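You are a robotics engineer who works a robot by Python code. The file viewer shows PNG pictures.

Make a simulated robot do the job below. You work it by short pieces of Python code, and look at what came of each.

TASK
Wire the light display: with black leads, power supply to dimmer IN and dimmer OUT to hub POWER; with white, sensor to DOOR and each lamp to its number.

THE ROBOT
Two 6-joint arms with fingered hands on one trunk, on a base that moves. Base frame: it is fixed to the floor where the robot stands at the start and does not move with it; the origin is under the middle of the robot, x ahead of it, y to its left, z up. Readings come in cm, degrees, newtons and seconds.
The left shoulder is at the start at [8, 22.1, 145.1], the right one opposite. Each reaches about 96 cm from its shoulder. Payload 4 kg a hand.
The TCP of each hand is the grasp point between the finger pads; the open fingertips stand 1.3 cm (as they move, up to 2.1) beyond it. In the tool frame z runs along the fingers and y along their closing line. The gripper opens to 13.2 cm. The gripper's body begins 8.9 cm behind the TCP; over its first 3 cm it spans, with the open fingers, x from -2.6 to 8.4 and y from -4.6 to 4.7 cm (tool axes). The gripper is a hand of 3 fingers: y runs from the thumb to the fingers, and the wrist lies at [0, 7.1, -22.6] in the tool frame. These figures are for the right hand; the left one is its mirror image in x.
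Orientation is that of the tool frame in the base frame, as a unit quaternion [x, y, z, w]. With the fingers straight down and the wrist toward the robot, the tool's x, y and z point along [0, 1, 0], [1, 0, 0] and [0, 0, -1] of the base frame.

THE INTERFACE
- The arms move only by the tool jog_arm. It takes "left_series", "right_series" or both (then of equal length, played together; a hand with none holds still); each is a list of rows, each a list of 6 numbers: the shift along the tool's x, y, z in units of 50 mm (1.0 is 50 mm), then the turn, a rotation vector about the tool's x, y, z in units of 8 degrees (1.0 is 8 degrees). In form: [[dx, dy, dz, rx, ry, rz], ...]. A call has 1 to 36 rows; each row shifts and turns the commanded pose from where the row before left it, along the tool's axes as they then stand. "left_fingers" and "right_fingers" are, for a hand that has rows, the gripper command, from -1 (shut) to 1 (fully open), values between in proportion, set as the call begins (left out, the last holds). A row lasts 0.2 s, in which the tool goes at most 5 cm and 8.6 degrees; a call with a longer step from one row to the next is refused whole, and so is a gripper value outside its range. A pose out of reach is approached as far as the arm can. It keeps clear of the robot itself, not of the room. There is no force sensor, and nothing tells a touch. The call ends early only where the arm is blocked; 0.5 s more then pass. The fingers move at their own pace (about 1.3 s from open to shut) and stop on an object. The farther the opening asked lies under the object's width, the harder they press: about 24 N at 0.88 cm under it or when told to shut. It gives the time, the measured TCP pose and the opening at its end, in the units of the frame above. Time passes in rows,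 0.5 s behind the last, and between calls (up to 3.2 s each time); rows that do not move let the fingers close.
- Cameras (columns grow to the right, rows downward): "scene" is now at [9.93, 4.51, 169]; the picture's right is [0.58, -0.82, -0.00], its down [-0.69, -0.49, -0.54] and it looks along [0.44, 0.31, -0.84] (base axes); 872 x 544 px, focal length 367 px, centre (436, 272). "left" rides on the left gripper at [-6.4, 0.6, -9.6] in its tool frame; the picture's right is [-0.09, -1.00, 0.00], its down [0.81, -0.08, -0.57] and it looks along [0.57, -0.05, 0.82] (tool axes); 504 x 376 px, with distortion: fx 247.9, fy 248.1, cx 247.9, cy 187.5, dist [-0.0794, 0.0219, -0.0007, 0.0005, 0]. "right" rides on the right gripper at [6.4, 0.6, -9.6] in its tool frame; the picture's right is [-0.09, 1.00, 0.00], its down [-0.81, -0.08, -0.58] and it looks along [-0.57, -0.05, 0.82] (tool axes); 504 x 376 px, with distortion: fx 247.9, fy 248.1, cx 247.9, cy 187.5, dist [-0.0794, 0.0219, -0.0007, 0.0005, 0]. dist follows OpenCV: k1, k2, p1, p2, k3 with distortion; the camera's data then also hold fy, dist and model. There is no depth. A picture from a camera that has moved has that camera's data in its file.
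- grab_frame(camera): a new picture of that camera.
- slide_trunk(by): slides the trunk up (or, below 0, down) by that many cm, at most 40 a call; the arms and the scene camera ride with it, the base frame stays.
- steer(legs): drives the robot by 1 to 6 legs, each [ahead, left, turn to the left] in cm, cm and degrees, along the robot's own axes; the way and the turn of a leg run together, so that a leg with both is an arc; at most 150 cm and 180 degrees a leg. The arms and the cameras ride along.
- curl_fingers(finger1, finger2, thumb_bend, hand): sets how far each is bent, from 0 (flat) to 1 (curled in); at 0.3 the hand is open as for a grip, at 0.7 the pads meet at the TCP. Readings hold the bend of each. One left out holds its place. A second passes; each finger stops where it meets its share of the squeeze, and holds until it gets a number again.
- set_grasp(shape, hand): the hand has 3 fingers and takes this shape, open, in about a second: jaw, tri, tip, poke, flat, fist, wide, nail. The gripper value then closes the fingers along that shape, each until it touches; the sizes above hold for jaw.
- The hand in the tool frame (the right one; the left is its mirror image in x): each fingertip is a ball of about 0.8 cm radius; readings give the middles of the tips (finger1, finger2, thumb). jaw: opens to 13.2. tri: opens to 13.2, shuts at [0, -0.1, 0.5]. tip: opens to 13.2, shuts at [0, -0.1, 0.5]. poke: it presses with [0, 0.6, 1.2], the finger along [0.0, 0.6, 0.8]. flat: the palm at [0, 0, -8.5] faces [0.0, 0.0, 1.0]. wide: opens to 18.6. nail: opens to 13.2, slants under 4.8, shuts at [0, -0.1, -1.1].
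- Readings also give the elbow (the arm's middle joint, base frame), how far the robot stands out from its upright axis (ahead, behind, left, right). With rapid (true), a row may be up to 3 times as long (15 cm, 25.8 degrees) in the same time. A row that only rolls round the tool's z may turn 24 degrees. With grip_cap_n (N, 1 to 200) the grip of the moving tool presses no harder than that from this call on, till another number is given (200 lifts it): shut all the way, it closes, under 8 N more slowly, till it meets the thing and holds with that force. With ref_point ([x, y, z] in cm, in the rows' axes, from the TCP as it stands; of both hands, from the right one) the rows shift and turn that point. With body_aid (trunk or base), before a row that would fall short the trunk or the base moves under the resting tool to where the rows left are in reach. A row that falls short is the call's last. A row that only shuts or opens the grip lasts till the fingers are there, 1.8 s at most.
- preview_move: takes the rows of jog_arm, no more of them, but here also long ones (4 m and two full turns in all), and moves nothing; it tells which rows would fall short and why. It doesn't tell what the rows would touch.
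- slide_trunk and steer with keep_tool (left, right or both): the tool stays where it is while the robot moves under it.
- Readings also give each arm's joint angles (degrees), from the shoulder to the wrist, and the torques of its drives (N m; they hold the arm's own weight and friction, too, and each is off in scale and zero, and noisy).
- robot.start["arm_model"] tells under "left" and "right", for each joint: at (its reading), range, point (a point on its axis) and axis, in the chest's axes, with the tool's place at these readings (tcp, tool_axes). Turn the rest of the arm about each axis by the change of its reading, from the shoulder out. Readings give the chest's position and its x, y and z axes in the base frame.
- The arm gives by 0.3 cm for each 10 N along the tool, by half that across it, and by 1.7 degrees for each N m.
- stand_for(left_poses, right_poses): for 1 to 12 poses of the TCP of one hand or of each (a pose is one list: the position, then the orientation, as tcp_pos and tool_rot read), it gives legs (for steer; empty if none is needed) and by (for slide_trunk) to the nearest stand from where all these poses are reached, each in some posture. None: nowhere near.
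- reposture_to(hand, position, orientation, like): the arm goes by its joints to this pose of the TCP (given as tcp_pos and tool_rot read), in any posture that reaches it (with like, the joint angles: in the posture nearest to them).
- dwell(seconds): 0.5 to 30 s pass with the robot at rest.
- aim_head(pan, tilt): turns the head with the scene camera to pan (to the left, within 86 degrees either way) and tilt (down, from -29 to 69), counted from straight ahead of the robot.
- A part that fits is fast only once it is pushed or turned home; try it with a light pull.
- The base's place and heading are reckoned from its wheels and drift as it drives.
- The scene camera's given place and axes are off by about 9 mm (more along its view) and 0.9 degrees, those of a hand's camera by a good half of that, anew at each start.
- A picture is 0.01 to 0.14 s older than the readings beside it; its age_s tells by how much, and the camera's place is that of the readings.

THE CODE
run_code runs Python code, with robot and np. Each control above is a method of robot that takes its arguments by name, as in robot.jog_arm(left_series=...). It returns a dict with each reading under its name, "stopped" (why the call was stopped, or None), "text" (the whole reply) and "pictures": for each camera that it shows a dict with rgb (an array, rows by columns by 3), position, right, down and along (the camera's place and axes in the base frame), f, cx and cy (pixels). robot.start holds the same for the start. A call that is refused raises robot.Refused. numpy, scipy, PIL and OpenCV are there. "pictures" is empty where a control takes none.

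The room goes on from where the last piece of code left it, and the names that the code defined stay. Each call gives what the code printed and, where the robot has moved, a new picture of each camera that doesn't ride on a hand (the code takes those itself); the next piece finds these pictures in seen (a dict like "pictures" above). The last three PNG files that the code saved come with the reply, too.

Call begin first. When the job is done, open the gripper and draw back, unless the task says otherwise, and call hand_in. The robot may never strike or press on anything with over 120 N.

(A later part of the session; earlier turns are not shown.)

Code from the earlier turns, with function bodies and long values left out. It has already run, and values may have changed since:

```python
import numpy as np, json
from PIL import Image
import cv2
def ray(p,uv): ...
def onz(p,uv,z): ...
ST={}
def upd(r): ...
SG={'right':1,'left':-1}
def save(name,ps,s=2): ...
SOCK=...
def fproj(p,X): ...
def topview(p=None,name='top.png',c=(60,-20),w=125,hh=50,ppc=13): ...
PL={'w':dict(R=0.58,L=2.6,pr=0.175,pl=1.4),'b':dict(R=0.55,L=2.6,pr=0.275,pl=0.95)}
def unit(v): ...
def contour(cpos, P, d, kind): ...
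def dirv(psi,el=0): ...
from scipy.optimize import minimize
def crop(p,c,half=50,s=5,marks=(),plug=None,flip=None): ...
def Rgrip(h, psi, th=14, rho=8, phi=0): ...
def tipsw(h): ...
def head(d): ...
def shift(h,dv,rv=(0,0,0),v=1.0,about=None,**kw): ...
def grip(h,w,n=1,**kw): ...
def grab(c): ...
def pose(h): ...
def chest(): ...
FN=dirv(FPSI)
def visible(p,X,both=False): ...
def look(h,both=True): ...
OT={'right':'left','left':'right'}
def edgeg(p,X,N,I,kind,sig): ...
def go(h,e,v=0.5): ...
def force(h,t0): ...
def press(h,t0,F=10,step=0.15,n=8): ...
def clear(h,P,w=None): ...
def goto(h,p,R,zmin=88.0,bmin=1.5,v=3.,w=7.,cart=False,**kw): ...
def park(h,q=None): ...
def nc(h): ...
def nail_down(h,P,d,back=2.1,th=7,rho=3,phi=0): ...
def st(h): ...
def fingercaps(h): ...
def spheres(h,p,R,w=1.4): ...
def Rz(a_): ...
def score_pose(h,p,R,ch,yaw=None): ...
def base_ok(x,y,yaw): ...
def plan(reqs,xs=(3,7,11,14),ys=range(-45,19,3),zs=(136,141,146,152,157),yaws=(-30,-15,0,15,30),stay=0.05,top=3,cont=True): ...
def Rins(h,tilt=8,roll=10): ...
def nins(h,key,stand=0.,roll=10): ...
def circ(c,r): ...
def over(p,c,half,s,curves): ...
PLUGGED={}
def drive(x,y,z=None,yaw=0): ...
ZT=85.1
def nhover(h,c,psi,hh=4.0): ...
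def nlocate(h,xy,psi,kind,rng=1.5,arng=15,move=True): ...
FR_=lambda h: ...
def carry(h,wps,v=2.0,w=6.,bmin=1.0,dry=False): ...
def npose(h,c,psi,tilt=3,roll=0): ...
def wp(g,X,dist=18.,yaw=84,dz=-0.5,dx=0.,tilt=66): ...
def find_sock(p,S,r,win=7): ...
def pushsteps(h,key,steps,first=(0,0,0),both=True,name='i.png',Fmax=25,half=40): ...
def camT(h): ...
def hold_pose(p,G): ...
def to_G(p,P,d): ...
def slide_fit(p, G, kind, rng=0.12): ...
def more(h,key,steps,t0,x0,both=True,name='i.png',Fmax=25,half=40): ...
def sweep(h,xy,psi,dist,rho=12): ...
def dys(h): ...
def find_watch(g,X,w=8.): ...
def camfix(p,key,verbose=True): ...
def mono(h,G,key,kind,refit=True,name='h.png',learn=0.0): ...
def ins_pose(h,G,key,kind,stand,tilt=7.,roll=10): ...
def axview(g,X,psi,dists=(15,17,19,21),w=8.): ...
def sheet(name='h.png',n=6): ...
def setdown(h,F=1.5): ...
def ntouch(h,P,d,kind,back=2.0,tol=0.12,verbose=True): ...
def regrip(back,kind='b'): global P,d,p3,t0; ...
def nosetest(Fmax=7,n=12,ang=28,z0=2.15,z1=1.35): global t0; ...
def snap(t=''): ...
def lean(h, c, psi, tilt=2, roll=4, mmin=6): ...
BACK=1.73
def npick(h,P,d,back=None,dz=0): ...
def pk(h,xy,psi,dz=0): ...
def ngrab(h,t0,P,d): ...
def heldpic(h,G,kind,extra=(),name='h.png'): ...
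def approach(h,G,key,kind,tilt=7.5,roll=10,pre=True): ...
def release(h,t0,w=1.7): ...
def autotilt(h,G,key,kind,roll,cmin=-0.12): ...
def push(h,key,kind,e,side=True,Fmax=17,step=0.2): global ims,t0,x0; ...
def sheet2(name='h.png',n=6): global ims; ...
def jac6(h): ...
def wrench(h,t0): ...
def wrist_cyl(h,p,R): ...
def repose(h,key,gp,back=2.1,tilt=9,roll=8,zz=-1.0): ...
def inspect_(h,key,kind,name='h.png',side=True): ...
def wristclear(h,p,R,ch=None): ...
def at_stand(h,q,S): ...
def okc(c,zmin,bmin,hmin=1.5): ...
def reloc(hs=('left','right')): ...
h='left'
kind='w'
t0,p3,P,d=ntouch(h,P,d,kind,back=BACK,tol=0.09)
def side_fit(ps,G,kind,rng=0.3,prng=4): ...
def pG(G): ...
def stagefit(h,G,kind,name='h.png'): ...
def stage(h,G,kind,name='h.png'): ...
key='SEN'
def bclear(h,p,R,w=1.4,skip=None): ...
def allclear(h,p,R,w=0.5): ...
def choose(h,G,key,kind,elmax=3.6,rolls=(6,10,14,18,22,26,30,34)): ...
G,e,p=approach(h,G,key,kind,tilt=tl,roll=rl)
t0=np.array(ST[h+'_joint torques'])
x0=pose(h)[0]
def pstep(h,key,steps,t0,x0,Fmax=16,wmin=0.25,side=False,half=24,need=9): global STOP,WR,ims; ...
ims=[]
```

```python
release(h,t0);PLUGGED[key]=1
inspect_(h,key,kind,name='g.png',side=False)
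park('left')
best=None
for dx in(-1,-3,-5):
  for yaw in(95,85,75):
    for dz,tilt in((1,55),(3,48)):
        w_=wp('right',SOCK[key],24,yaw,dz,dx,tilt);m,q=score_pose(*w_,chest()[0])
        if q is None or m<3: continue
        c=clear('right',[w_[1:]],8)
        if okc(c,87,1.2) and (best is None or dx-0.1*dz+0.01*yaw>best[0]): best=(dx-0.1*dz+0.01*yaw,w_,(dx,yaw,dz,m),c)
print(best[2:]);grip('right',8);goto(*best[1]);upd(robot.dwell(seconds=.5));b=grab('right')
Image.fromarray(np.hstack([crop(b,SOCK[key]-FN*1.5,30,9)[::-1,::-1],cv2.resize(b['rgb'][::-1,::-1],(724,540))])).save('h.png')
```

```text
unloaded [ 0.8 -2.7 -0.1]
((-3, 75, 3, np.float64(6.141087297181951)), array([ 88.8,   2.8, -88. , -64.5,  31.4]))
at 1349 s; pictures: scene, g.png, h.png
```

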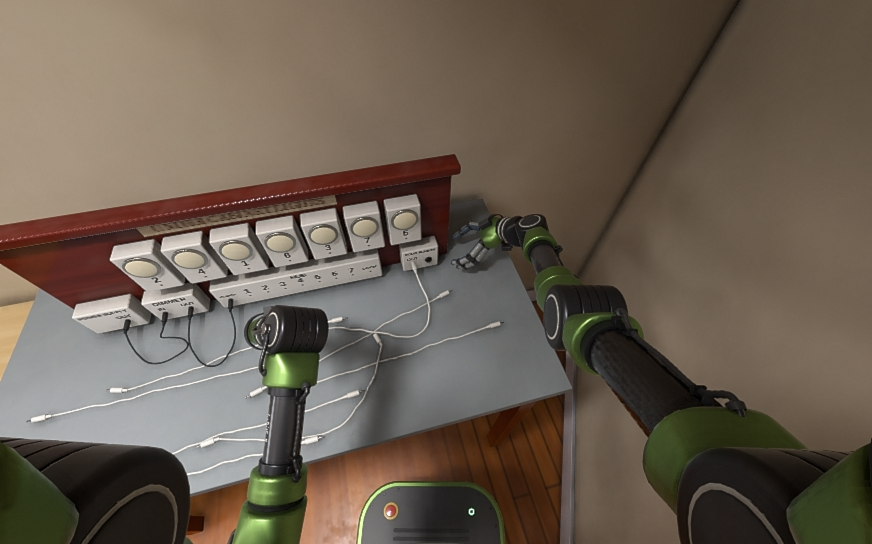

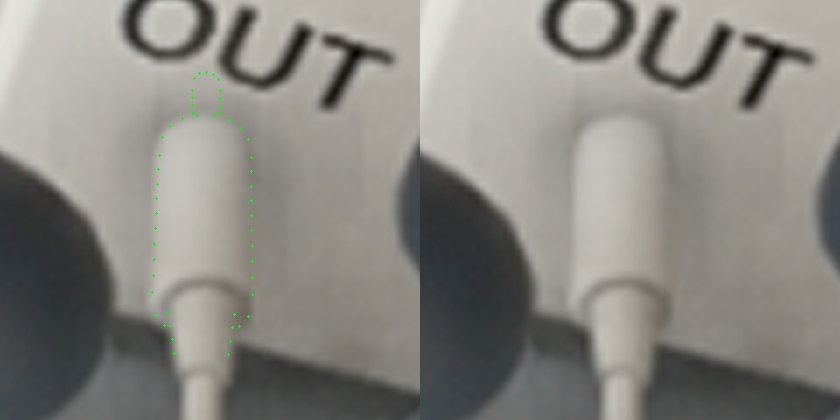

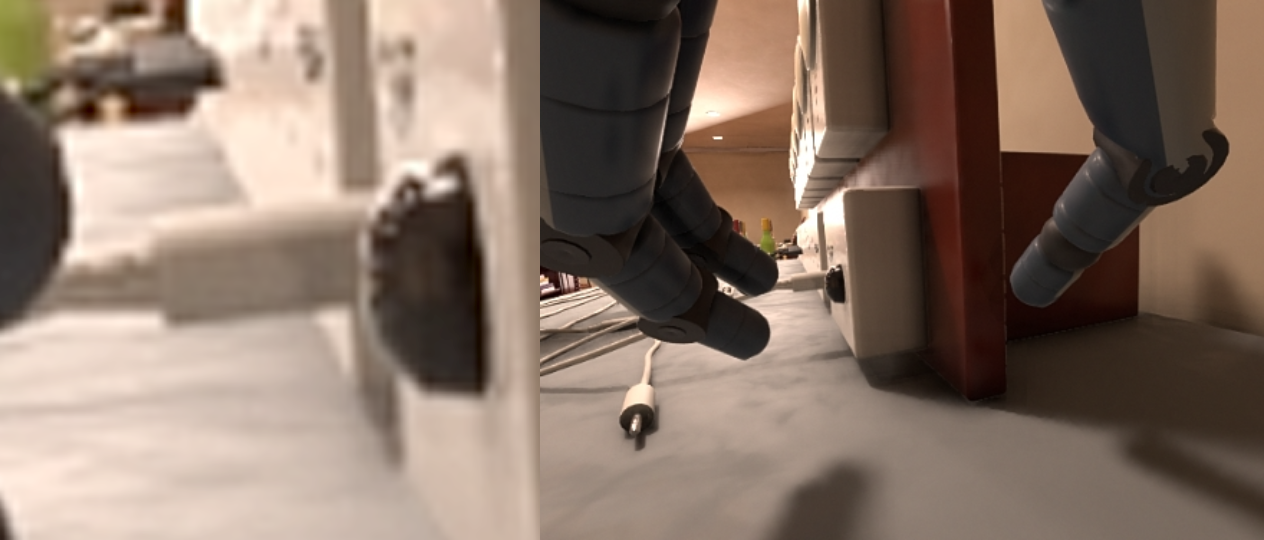

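```python
Image.fromarray(crop(b,SOCK[key]-FN*1.5,30,9,plug=(SOCK[key],FN,'w'))[::-1,::-1]).save('g.png')
shift('right',(-6,-3,3),v=2.5);park('right')
drive(14,-22,146.5,0);reloc();park('right',[5,-15,0,130,-45,-92,-75]);topview()
```

```text
chest [ 14.1 -21.9 146.4] 0.0
localize [-0.019  0.239  0.022  0.066] n [3, 5] rms 0.12
at 1372 s; pictures: scene, g.png, top.png
```

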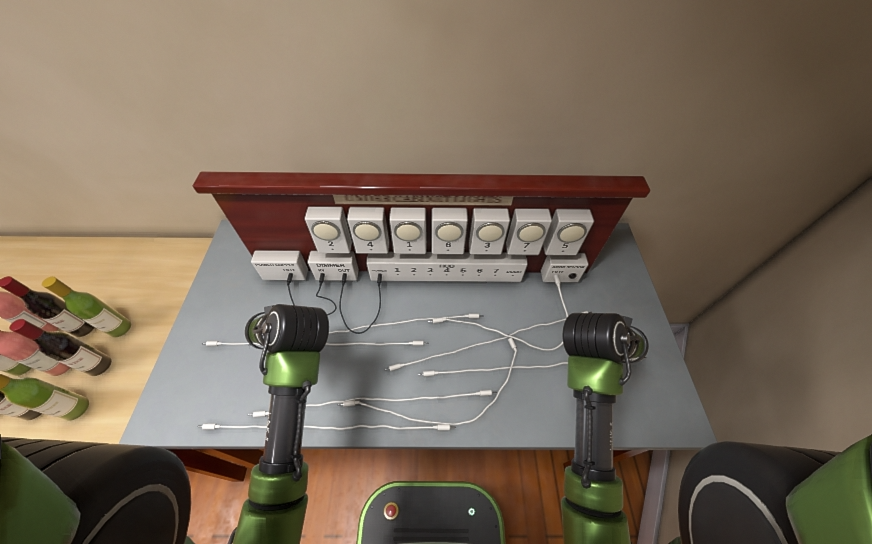

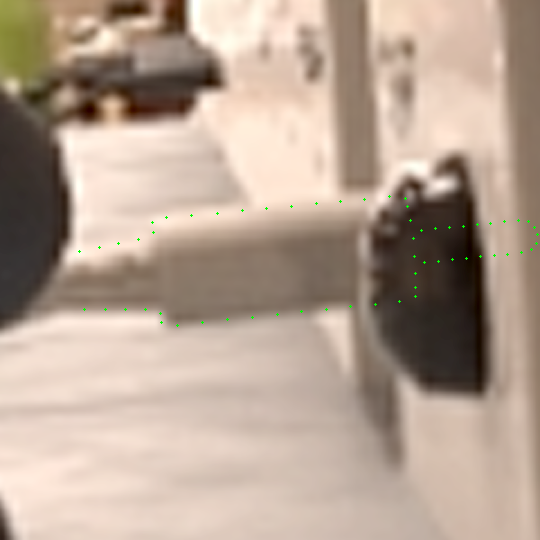

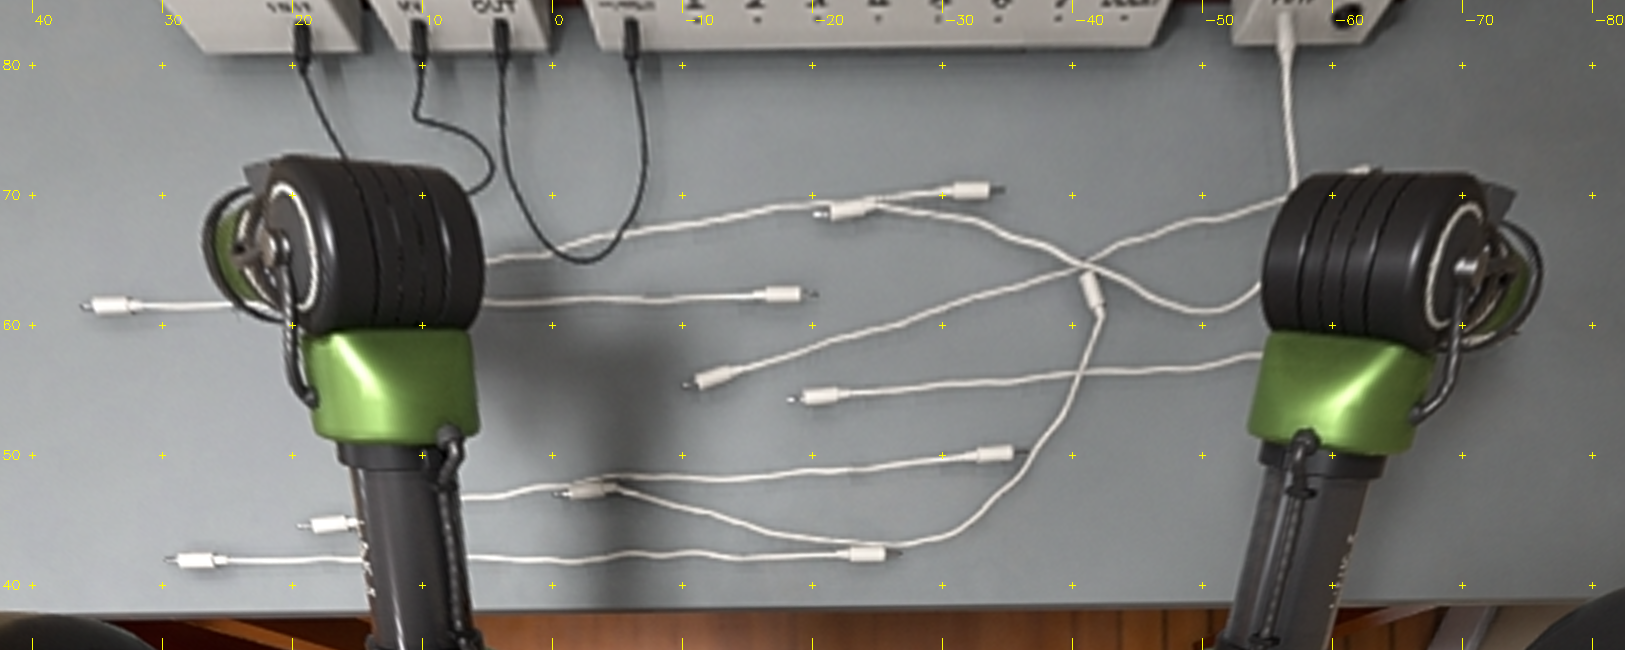

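```python
def sweep(h,xy,psi,dist,rho=12,hh=0.0,off=1.3):
    R=Rgrip(h,psi,0,rho,0);n_=np.cross([0,0,1],dirv(psi))*SG[h]
    if abs(ST[h+'_width']-2.1)>0.35: grip(h,2.1,5)
    th=np.array(ST[h+'_fingertips'][2]);c=np.array([xy[0],xy[1],ZT+1.05])-n_*off
    goto(h,c+[0,0,2.5]-R@th,R,zmin=86.5)
    shift(h,(0,0,-1.6));t0=np.array(ST[h+'_joint torques']);shift(h,(0,0,-0.5));f=press(h,t0,2,0.1);z=tipsw(h)[2,2];print(f.round(1),tipsw(h)[:,2].round(2))
    if hh: shift(h,(0,0,hh+0.15));print(tipsw(h)[:,2].round(2))
    p=grab(h)
    shift(h,n_*(dist+off-0.4-(0.4 if hh else 0)),v=0.4);upd(robot.dwell(seconds=1));p2=grab(h);shift(h,-n_*0.4+[0,0,3.5],v=1.2);return p,p2
h='right'
P,d,p2=nlocate(h,(68.8,-22.8),100,kind)
c=P-2.2*d
pa,pb=sweep(h,c[:2],head(d)-5,4.0,hh=0.5,off=2.0)
upd(robot.dwell(seconds=.5));save('h.png',[p2,pa,pb,grab(h)],s=1.3)
```

```text
plug [ 68.32 -21.35  85.66] psi 100.3 fit 28 clear (4.49, 2) margin 5
[-0.   0.5  0.2] [86.68 86.69 86.03]
[87.33 87.33 86.67]
at 1390 s; pictures: scene, h.png
```

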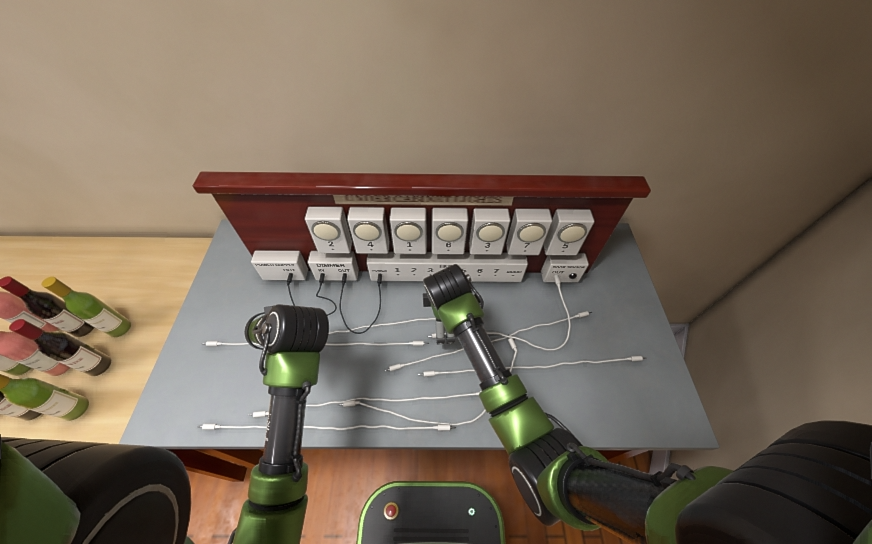

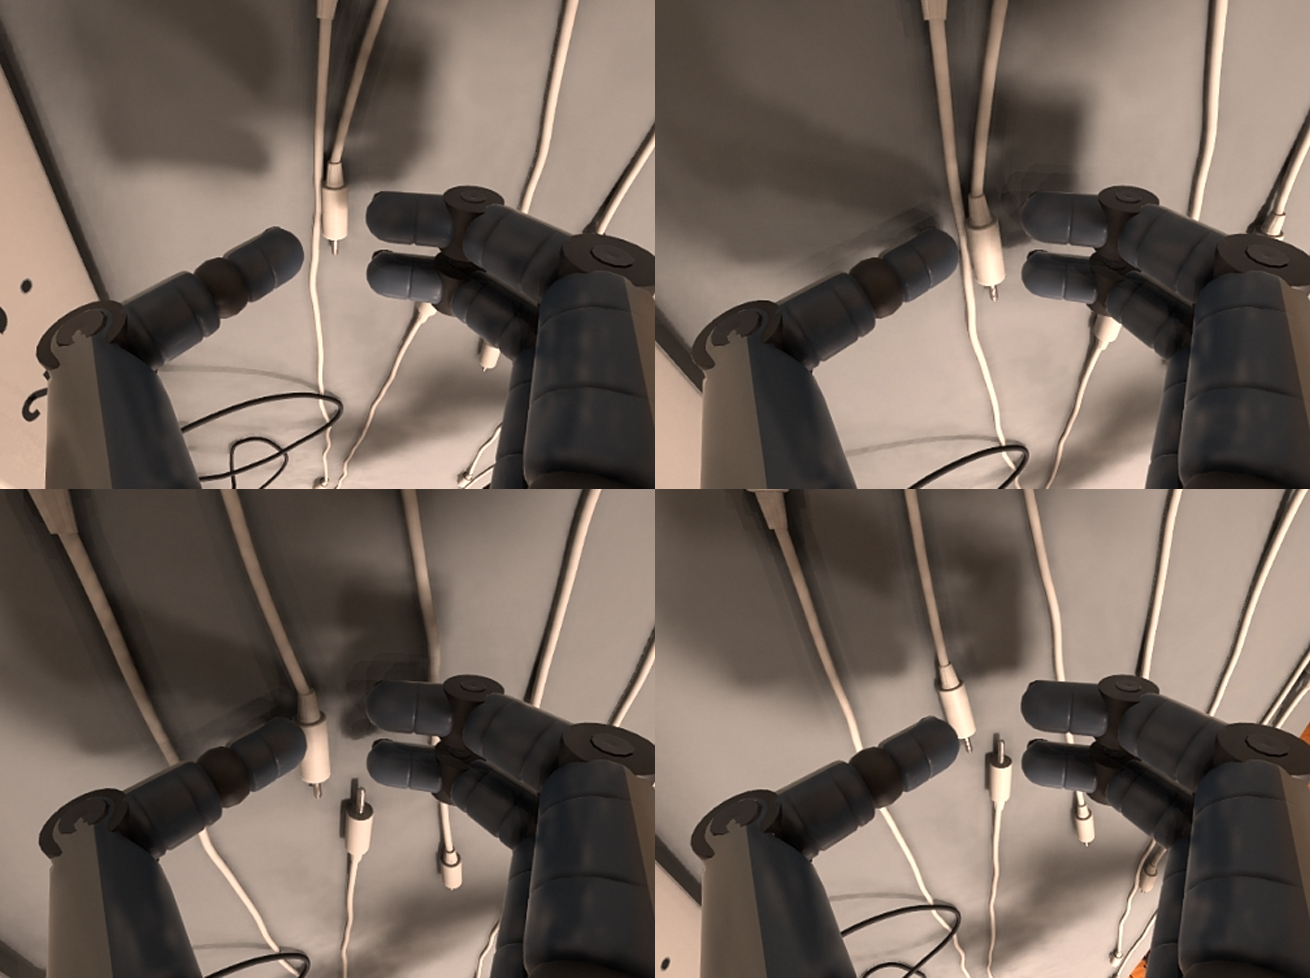

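```python
P,d,p2=nlocate(h,(65,-23.3),110,kind,move=False,rng=2)
S_=plan([npick(h,P,d),npick(h,P,d,dz=4),nins(h,'DOOR',0),nins(h,'DOOR',4)],ys=range(-46,-10,3),yaws=(-15,0,15,30))
```

```text
plug [ 64.11 -21.19  85.66] psi 104.2 fit 32 clear (8.69, 2) margin 2
[ 16.2  14.  -31.  152.   15. ] [[-23, 5, 79, -14, -50, -154], [-23, 4, 87, -13, -56, -156], [3, 18, 69, -31, -85, -76], [2, 11, 78, -31, -88, -77]]
[ 18.9  14.  -31.  157.   15. ] [[-23, 8, 67, -17, -41, -150], [-23, 6, 77, -15, -48, -153], [3, 20, 57, -32, -77, -71], [2, 13, 68, -32, -80, -72]]
[ 17.2  14.  -34.  146.   15. ] [[-26, 7, 87, -15, -60, -153], [-26, 7, 93, -14, -66, -155], [-1, 19, 78, -31, -95, -79], [-2, 12, 87, -32, -98, -79]]
at 1390 s; pictures: none, as the robot has not moved
```

```python
def pick(h,xy,psi,kind,w=1.8,rng=1.5,arng=15,back=None,tries=1):
    global P,d,t0,p3,G
    P,d,p2=nlocate(h,xy,psi,kind,rng=rng,arng=arng)
    for k in range(tries):
        grip(h,w,6,grip_cap_n=5)
        t0,p3,P,d=ntouch(h,P,d,kind,back=back or BACK,tol=0.09)
        G,ok=ngrab(h,t0,P,d)
        if ok or k==tries-1: break
        setdown(h);P,d,p2=nlocate(h,(P-1.3*d)[:2],head(d),kind,move=False)
    G=heldpic(h,G,kind,[crop(p3,P-d,50,4,plug=(P,d,kind))]);print('OK' if ok else 'BAD GRIP');return ok
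for y_ in(-26,-29,-32): print(y_,[round(score_pose(*r_,(14,y_,146.5),0)[0]) for r_ in(npick(h,P,d),nins(h,'DOOR',0),nins(h,'DOOR',4))])
Pc=(P-1.3*d)[:2];psi=head(d)
shift(h,(0,0,3),v=2);drive(14,-29,None,0);reloc(('left',))
pick(h,Pc,psi,kind)
```

```text
-26 [8, 28, 24]
-29 [12, 27, 23]
-32 [10, 26, 22]
chest [ 14.1 -28.6 146.5] 0.2
localize [-0.23  -0.089 -0.085  0.088] n [5] rms 0.11
plug [ 63.99 -21.22  85.66] psi 101.4 fit 29 clear (8.81, 2) margin 14
touch F [-0.2 -0.6 -3.7] z [85.92 86.05 86.04] back 1.60 lat -0.01 dpsi 0.3 fit 25
touch F [ 1.4  2.3 -6.2] z [85.91 86.04 86.03] back 1.77 lat 0.10 dpsi 0.3 fit 25
shut w 0.75 up w 0.72 dy 2.10 2.06
G [-1.81 -0.14 -0.73] yaw -5.5 pitch 2.3
OK
at 1412 s; pictures: scene, h.png
```

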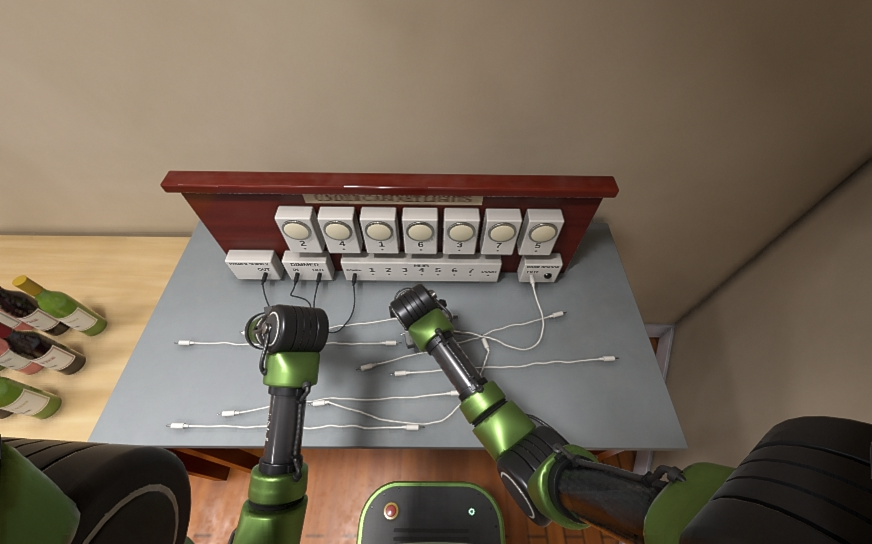

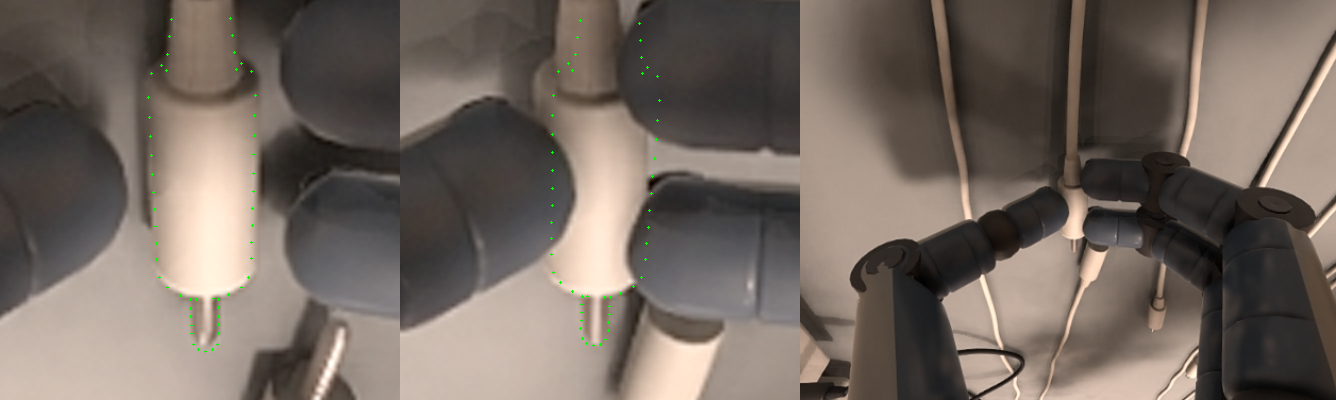

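```python
def slide_fit(p,G,kind,rng=0.12,yr=None):
    yr=(0.3 if rng>0.2 else 0) if yr is None else yr
    P,d=hold_pose(p,G);v=unit(P-p['position']);n=unit(np.cross(d,v));m=np.cross(v,n)
    def un(x): d2=unit(d+n*x[2]*0.3);return P+n*x[0]+m*x[1],d2
    X,N,I=contour(p['position'],P,d,kind);vis=visible(p,X,False)
    def sc(x):
        X,N,I=contour(p['position'],*un(x),kind)
        k=min(len(X),len(vis));g=edgeg(p,X,N,I,kind,0.7)[:k]
        return -(g*vis[:k]*np.where(I[:k]==1,2,1)).sum()+((x/np.array([0.15,0.15,0.15+yr]))**2).sum()*0.5
    ng=7 if rng>0.2 else 5
    cs=sorted([np.array([a_,b_,c_]) for a_ in np.linspace(-rng,rng,ng) for b_ in np.linspace(-rng,rng,5) for c_ in (np.linspace(-yr,yr,7) if yr else [0])],key=sc)
    s=min([minimize(sc,c_,method='Nelder-Mead',options=dict(initial_simplex=np.vstack([c_,c_+0.04*np.eye(3)]),xatol=3e-3,fatol=1e-2)) for c_ in cs[:3 if yr else 1]],key=lambda s:s.fun)
    return to_G(p,*un(s.x)),s.x
G=heldpic(h,G,kind,name='g.png')
W=[(pose(h)[0]+[0,0,3],pose(h)[1])]+[lean(h,c,a_,tilt=t_) for c,a_,t_ in(((63,-29,94),70,3),((64,-37,94),35,5),((67,-43,93),4,7))]
print(carry(h,W,dry=True));carry(h,W,v=1.6)
G=stage(h,G,kind)
```

```text
G [-1.8  -0.03 -0.72] yaw 1.0 pitch 1.8
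(0, array([ -17.061,    9.602,    0.   ,   93.988,  -37.639, -101.401,  -85.244]), array([ 89.6,   9.3, -55.4, -19.6,  12.6]))
watch (21, 75, -0.8, 0, 56) m 18 [ 90.1   2.7 -36.2  -3.7   2.2]
G [-1.54 -0.19 -0.97] yaw -3.5 pitch 3.7 [-0.35  1.92 -0.04] fit 8 w 0.72
at 1421 s; pictures: scene, g.png, h.png
```

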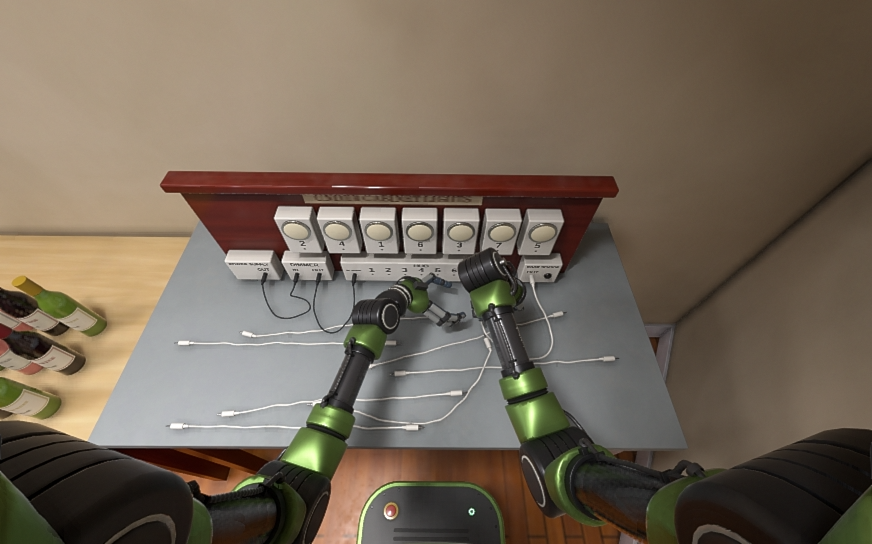

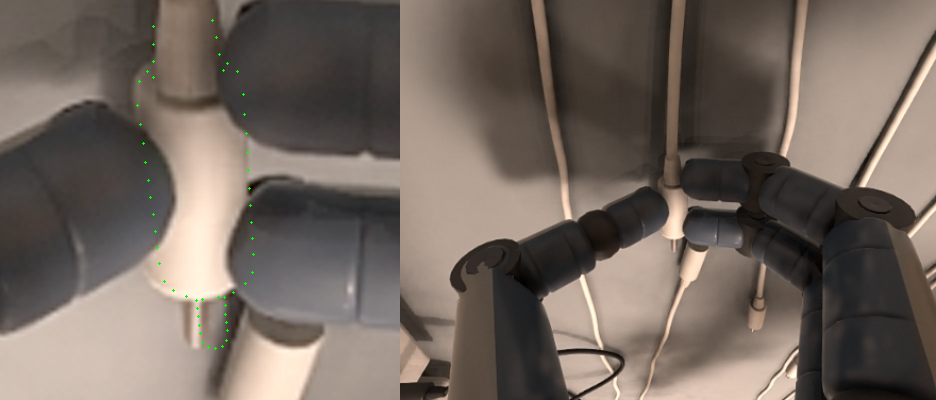

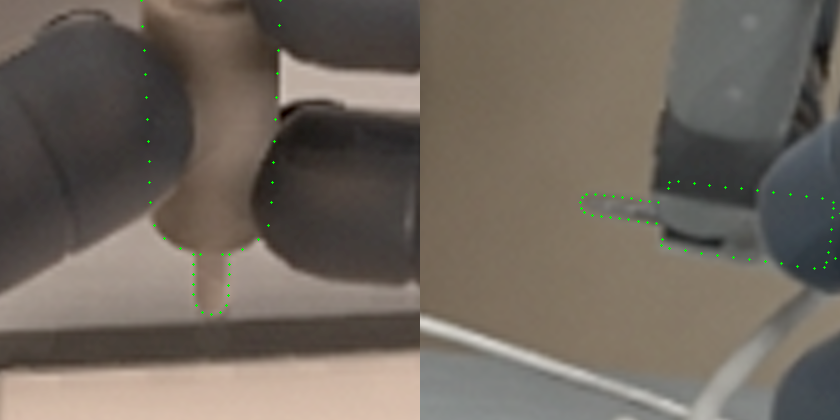

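```python
def along_ray(h,G,z):
    t=camT(h)[0];return t+(G[0]-t)*(z-t[2])/(G[0][2]-t[2]),G[1]
def phase1(h,key,kind,e,short,side=False):
    global t0,x0,ims
    t0=np.array(ST[h+'_joint torques']);x0=pose(h)[0];ims=[];w0=ST[h+'_width'];need=e[0]+PL[kind]['pl']-short+0.08
    for k in range(20):
        tr=(pose(h)[0]-x0)@FN
        f=pstep(h,key,[(0.17,e[1],e[2]) if k==0 else (0.15 if tr<e[0]+0.3 else 0.22)],t0,x0,side=side,Fmax=16,wmin=w0-0.25);tr=(pose(h)[0]-x0)@FN
        if STOP: return STOP
        if tr<e[0]+0.35 and f[0]>4.5: return 'not entering'
        if short>0.05 and (tr>need-0.12 or (tr>e[0]+0.75 and f[0]>7)): return 'part'
        if short<=0.05 and tr>need-0.08 and f[0]>14: return 'home'
    return 'steps'
key='DOOR';G=along_ray(h,G,-0.90);print(pG(G))
tl,rl,short=choose(h,G,key,kind)
shift('left',(-2,7,1),v=3)
G,e,p=approach(h,G,key,kind,tilt=tl,roll=rl)
if max(abs(e[1]),abs(e[2]))<0.14:
    res=phase1(h,key,kind,e,short,side=True);print(res);sheet2()
```

```text
G [-1.6 -0.2 -0.9] yaw -3.5 pitch 3.7
tilt,roll,short,el (8.5, 18, 0.15, 3.5, (0.0, 10), 29)
seated clearance (-0.27, 10) open (-0.22, 10) margin 29 el 3.5
DOOR gap,left,up [3.12 0.13 0.11] psi 0.2 el 3.4 dt [0.09 0.03 0.07] ['DOOR', 'H7'] rms 0.04 slide 0
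DOOR gap,left,up [ 1.25  0.09 -0.11] psi -2.0 el 2.6 dt [-0.01  0.1   0.02] ['DOOR'] rms 0.00 slide [ 0.02 -0.   -0.13]
DOOR gap,left,up [ 0.71 -0.03  0.01] psi -1.9 el 2.7 dt [ 0.05 -0.07  0.1 ] ['DOOR', 'H4'] rms 0.03 slide 0
DOOR gap,left,up [ 0.25 -0.06  0.03] psi -2.0 el 2.6 dt [ 0.02 -0.07  0.03] ['DOOR', 'H4'] rms 0.00 slide 0
w 0.71
+ [ 0.17 -0.06  0.03] [ 0.2  -0.2  -0.07] F [ 0.5 -0.1 -0.4] My 0.7 w 0.71
+ 0.15 [ 0.27 -0.16 -0.03] F [0.6 0.  0.1] My 0.9 w 0.71
+ 0.15 [ 0.4  -0.15  0.04] F [ 0.1 -0.3  0.3] My 0.9 w 0.66
+ 0.15 [ 0.39 -0.19  0.19] F [ 2.5 -0.3  0. ] My 0.6 w 0.63
+ 0.15 [ 0.46 -0.19  0.14] F [ 5.5  0.1 -0.6] My 0.8 w 0.62
not entering
at 1431 s; pictures: scene, a.png, h.png
```

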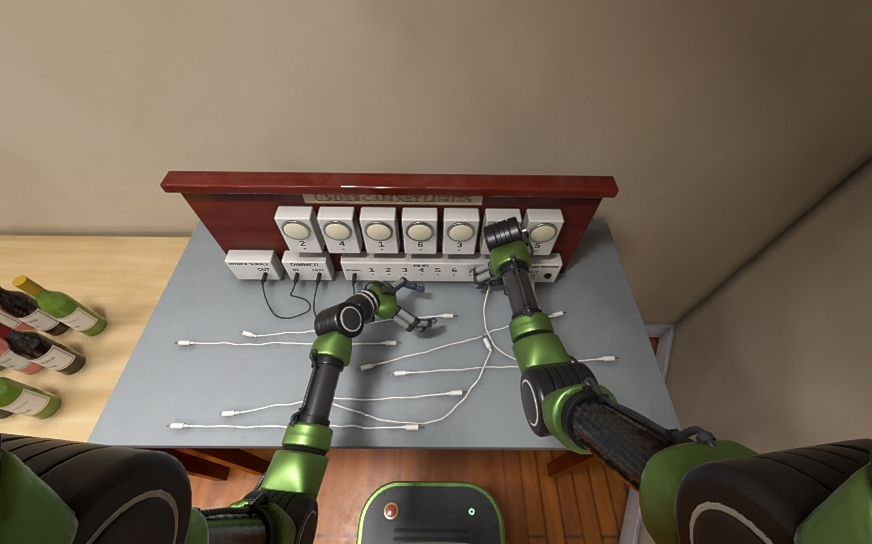

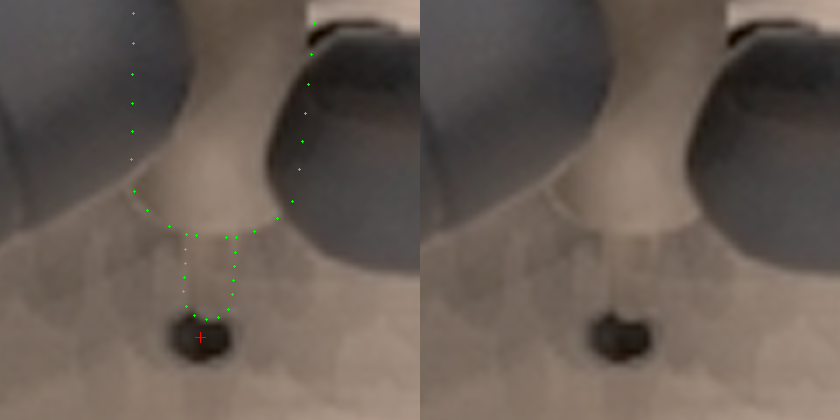

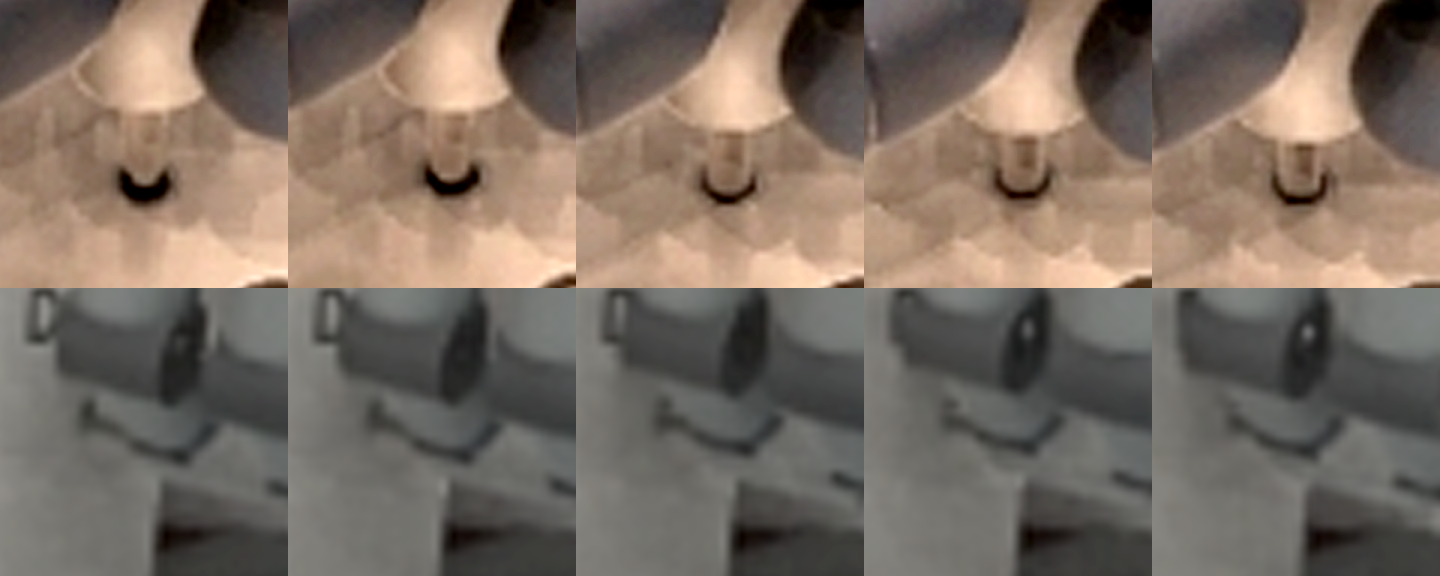

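```python
ims=[]
pstep(h,key,[(0.15,0,-0.08),0.18,0.2,0.2,0.2,0.2],t0,x0,Fmax=8.5,wmin=0.4,side=True,need=1.35);sheet2()
```

```text
+ [ 0.15  0.   -0.08] [ 0.61 -0.2   0.12] F [ 8.3 -0.1 -1.4] My 1.1 w 0.6
+ 0.18 [ 0.68 -0.21 -0.01] F [11.3 -0.2 -1.7] My 1.0 w 0.6
force
at 1433 s; pictures: scene, h.png
```

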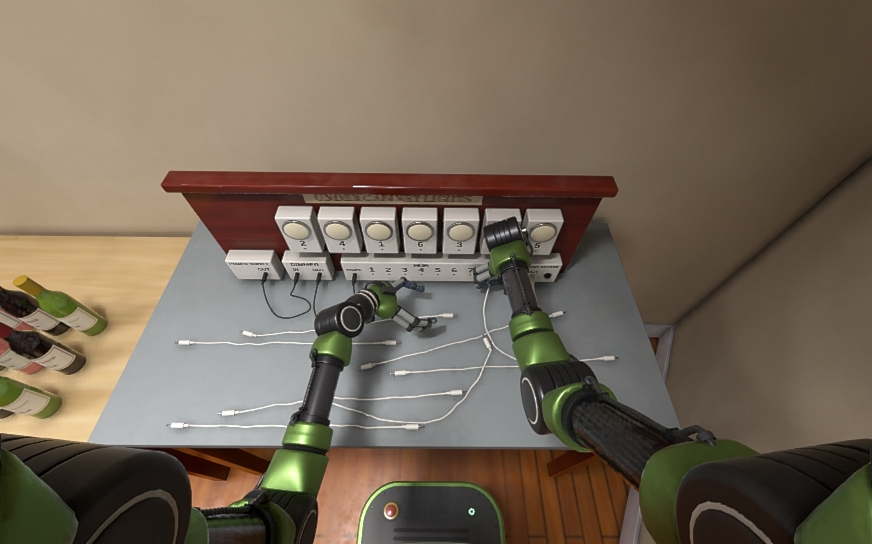

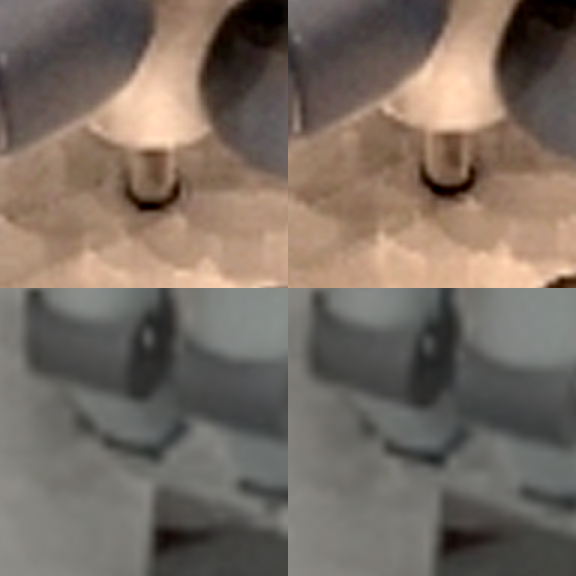

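```python
ims=[]
pstep(h,key,[-0.3,-0.3,-0.4],t0,x0,Fmax=99,side=True);go(h,(-1.5,0,0));upd(robot.dwell(seconds=.5))
ps=look(h);P1,d1=hold_pose(ps[0],G)
Image.fromarray(np.hstack([crop(ps[0],P1-0.6*d1,42,6,plug=(P1,d1,kind)),crop(ps[0],P1-0.6*d1,42,6),crop(ps[1],P1-0.6*d1,28,9,plug=(P1,d1,kind))[::-1,::-1]])).save('g.png');print(ST[h+'_width'],dys(h))
```

```text
+ -0.3 [ 0.68 -0.21  0.01] F [ 6.4 -0.1 -0.9] My 0.1 w 0.56
+ -0.3 [ 0.65 -0.25  0.05] F [-0.2  0.1 -0.6] My -0.1 w 0.53
+ -0.4 [ 0.08 -0.22 -0.08] F [ 0.1 -0.2  0.3] My -0.1 w 0.52
0.53 (np.float64(1.94), np.float64(1.91))
at 1436 s; pictures: scene, g.png
```

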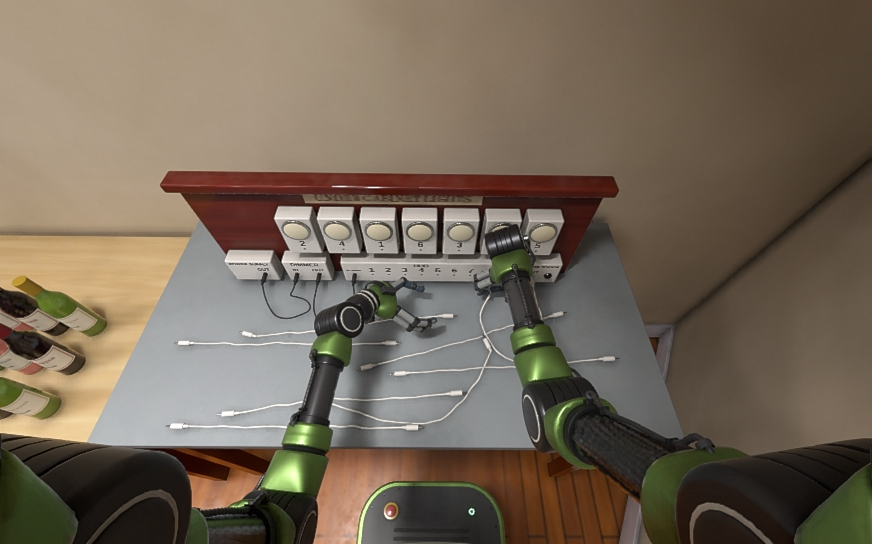

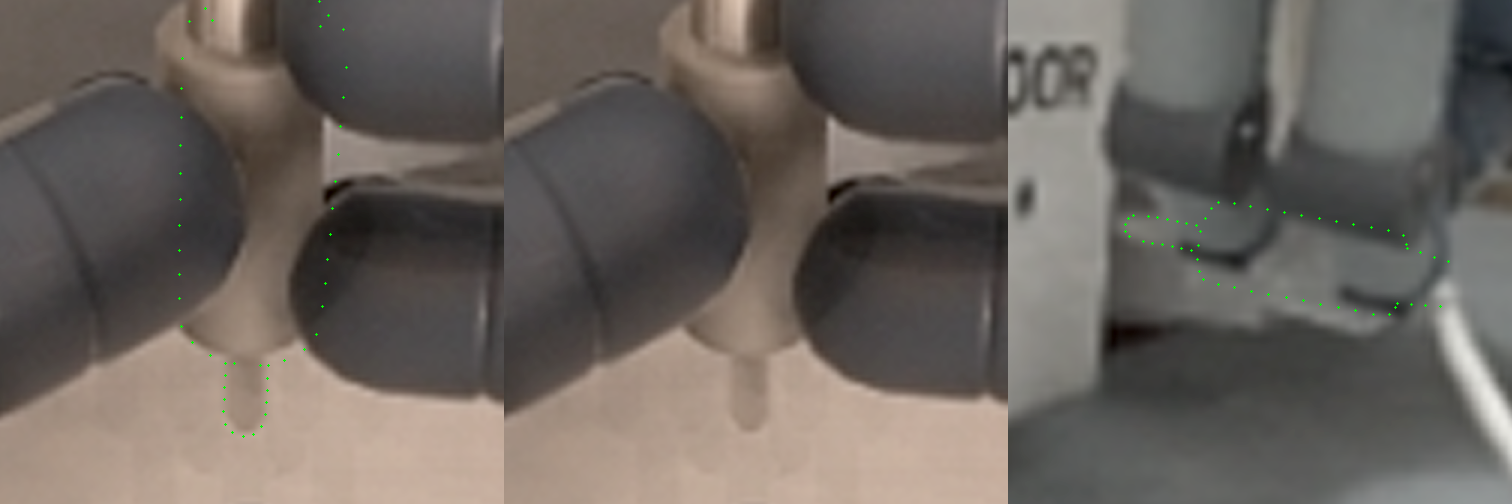

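```python
def mkG(h,x,y,z,yaw,pitch): return np.array([-SG[h]*x,y,z]),unit(np.array([-SG[h],np.tan(np.radians(yaw)),np.tan(np.radians(pitch))]))
def pos_fit(p,G,kind,rng=0.1):
    P,d=hold_pose(p,G);v=unit(P-p['position']);n=unit(np.cross(d,v));m=np.cross(v,n)
    X,N,I=contour(p['position'],P,d,kind);w=visible(p,X,False)*np.where((I==1)|(I==4),2,1)
    def sc(x): return -(edgeg(p,X+n*x[0]+m*x[1],N,I,kind,0.7)*w).sum()+((x/0.12)**2).sum()*0.5
    c=min([np.array([a_,b_]) for a_ in np.linspace(-rng,rng,7) for b_ in np.linspace(-rng,rng,7)],key=sc)
    s=minimize(sc,c,method='Nelder-Mead',options=dict(initial_simplex=np.vstack([c,c+0.03*np.eye(2)]),xatol=3e-3,fatol=1e-2))
    return to_G(p,P+n*s.x[0]+m*s.x[1],d),s.x
def stretch(im):
    im=im.astype(float);lo,hi=np.percentile(im,1),np.percentile(im,99.7);return np.clip((im-lo)/(hi-lo)*255,0,255).astype(np.uint8)
def showG(ps,G,kind,name='g.png'):
    P1,d1=hold_pose(ps[0],G);L=[crop(ps[0],P1-1.1*d1,46,6,plug=(P1,d1,kind))]
    if len(ps)>1: L+=[cv2.resize(crop(ps[1],P1-0.8*d1,30,9,plug=pl_)[::-1,::-1],(552,552)) for pl_ in((P1,d1,kind),None)]
    Image.fromarray(np.hstack(L)).save(name)
G=mkG(h,1.62,-0.17,-0.76,-2.4,1.0);G,x=pos_fit(ps[0],G,kind);print(pG(G),x);showG(ps,G,kind)
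```

```text
G [-1.65 -0.19 -0.78] yaw -2.4 pitch 1.0 [-0.022  0.036]
at 1436 s; pictures: g.png
```

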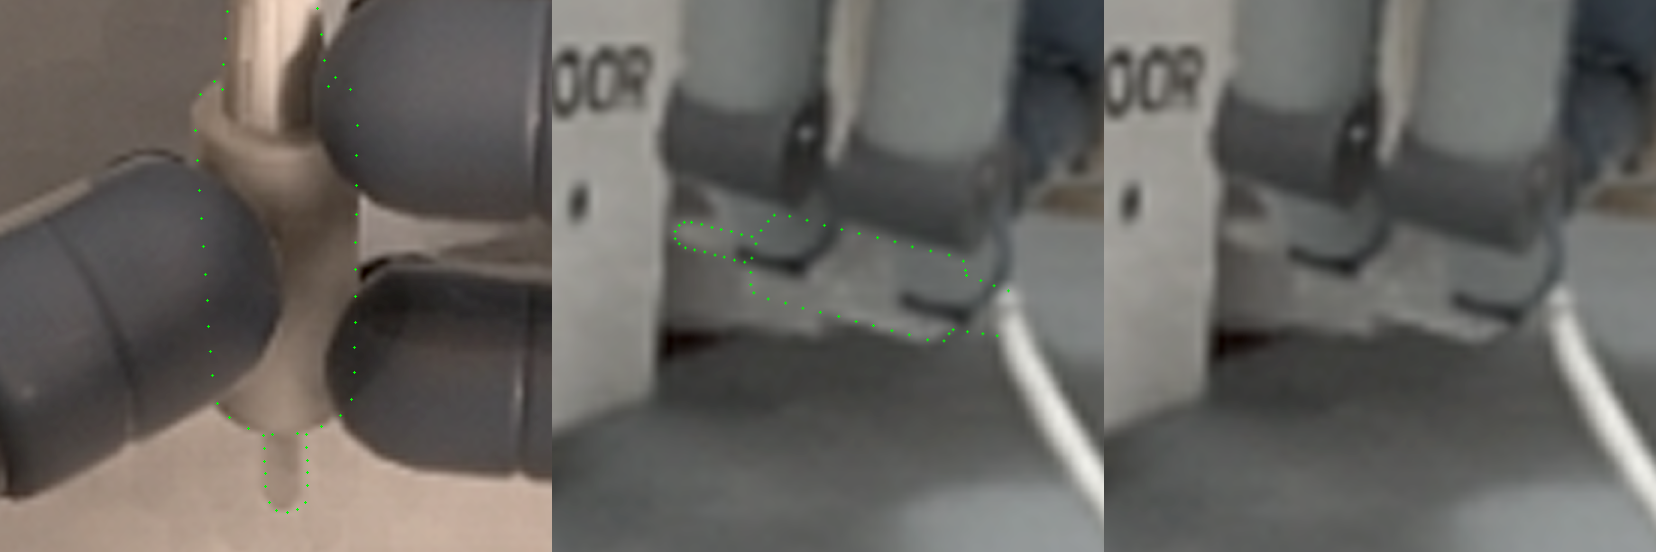

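```python
w,ax=wrist_cyl(h,*pose(h));print(w,ax,(SOCK['POW']-w)@FN)
e1=unit(np.cross(ax,[0,0,1]));e2=np.cross(ax,e1);an=np.linspace(0,2*np.pi,40)
def ring(t,r): return w+ax*t+r*(np.outer(np.cos(an),e1)+np.outer(np.sin(an),e2))
cur=[((0,255,0),ring(4,3.3)),((255,0,0),ring(-4,3.3)),((255,255,0),ring(0,4.4))]
s=grab('scene');b=grab('left')
Image.fromarray(np.hstack([over(s,w,50,7,cur),over(b,w+[0,0,-4],100,3.5,cur)[::-1,::-1] if False else cv2.resize(over(b,w+[0,0,-4],100,3,cur)[::-1,::-1],(700,700))])).save('g.png')
```

```text
[ 72.761 -43.232 111.971] [ 0.108 -0.917  0.384] 7.839478384684784
at 1436 s; pictures: g.png
```

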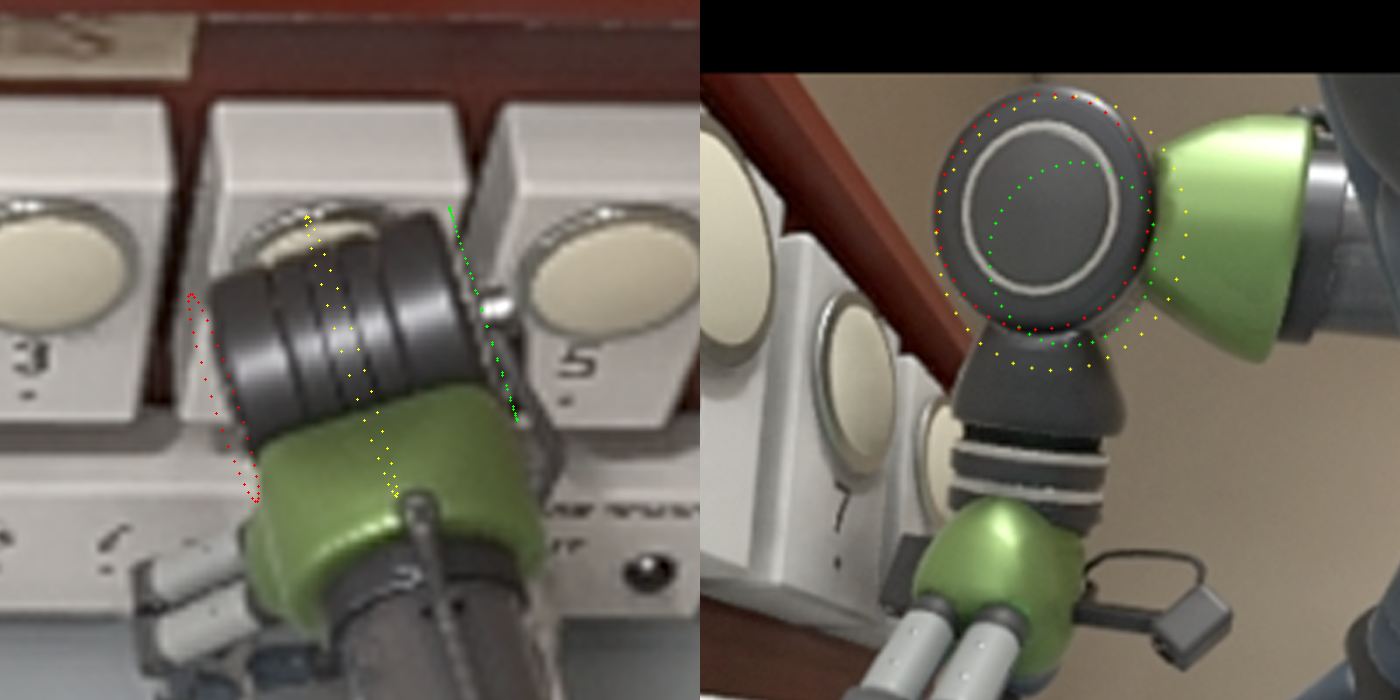

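```python
def planeXZ(p,uv):
    # line in the X-Z plane (along the panel) seen at pixel uv
    r=ray(p,np.array(uv,float)) if False else onz(p,np.array(uv,float),p['position'][2]+(1 if (p is b) else -1))-p['position'];o=p['position']
    return np.array([o@FN,o[2]]),np.array([r@FN,r[2]])
Ys=np.linspace(-66,26,60)
def ln(X,Z): return np.c_[X-0.011*(Ys+25),Ys,np.full(60,Z)]
cur=[((0,255,0),ln(82,115)),((255,255,0),ln(82,120)),((0,255,255),ln(80.39,111.8))]
bb=b['rgb'].copy()
for col,X in cur:
    X=X[((X-b['position'])@b['along'])>8]
    for u in fproj(b,X): cv2.circle(bb,tuple(int(v) for v in u),0,col,-1)
Image.fromarray(np.hstack([over(s,(82,-55,116),60,5,cur),cv2.resize(bb[::-1,::-1][:250,:250],(600,600),interpolation=cv2.INTER_CUBIC)])).save('g.png')
```

```text
at 1436 s; pictures: g.png
```

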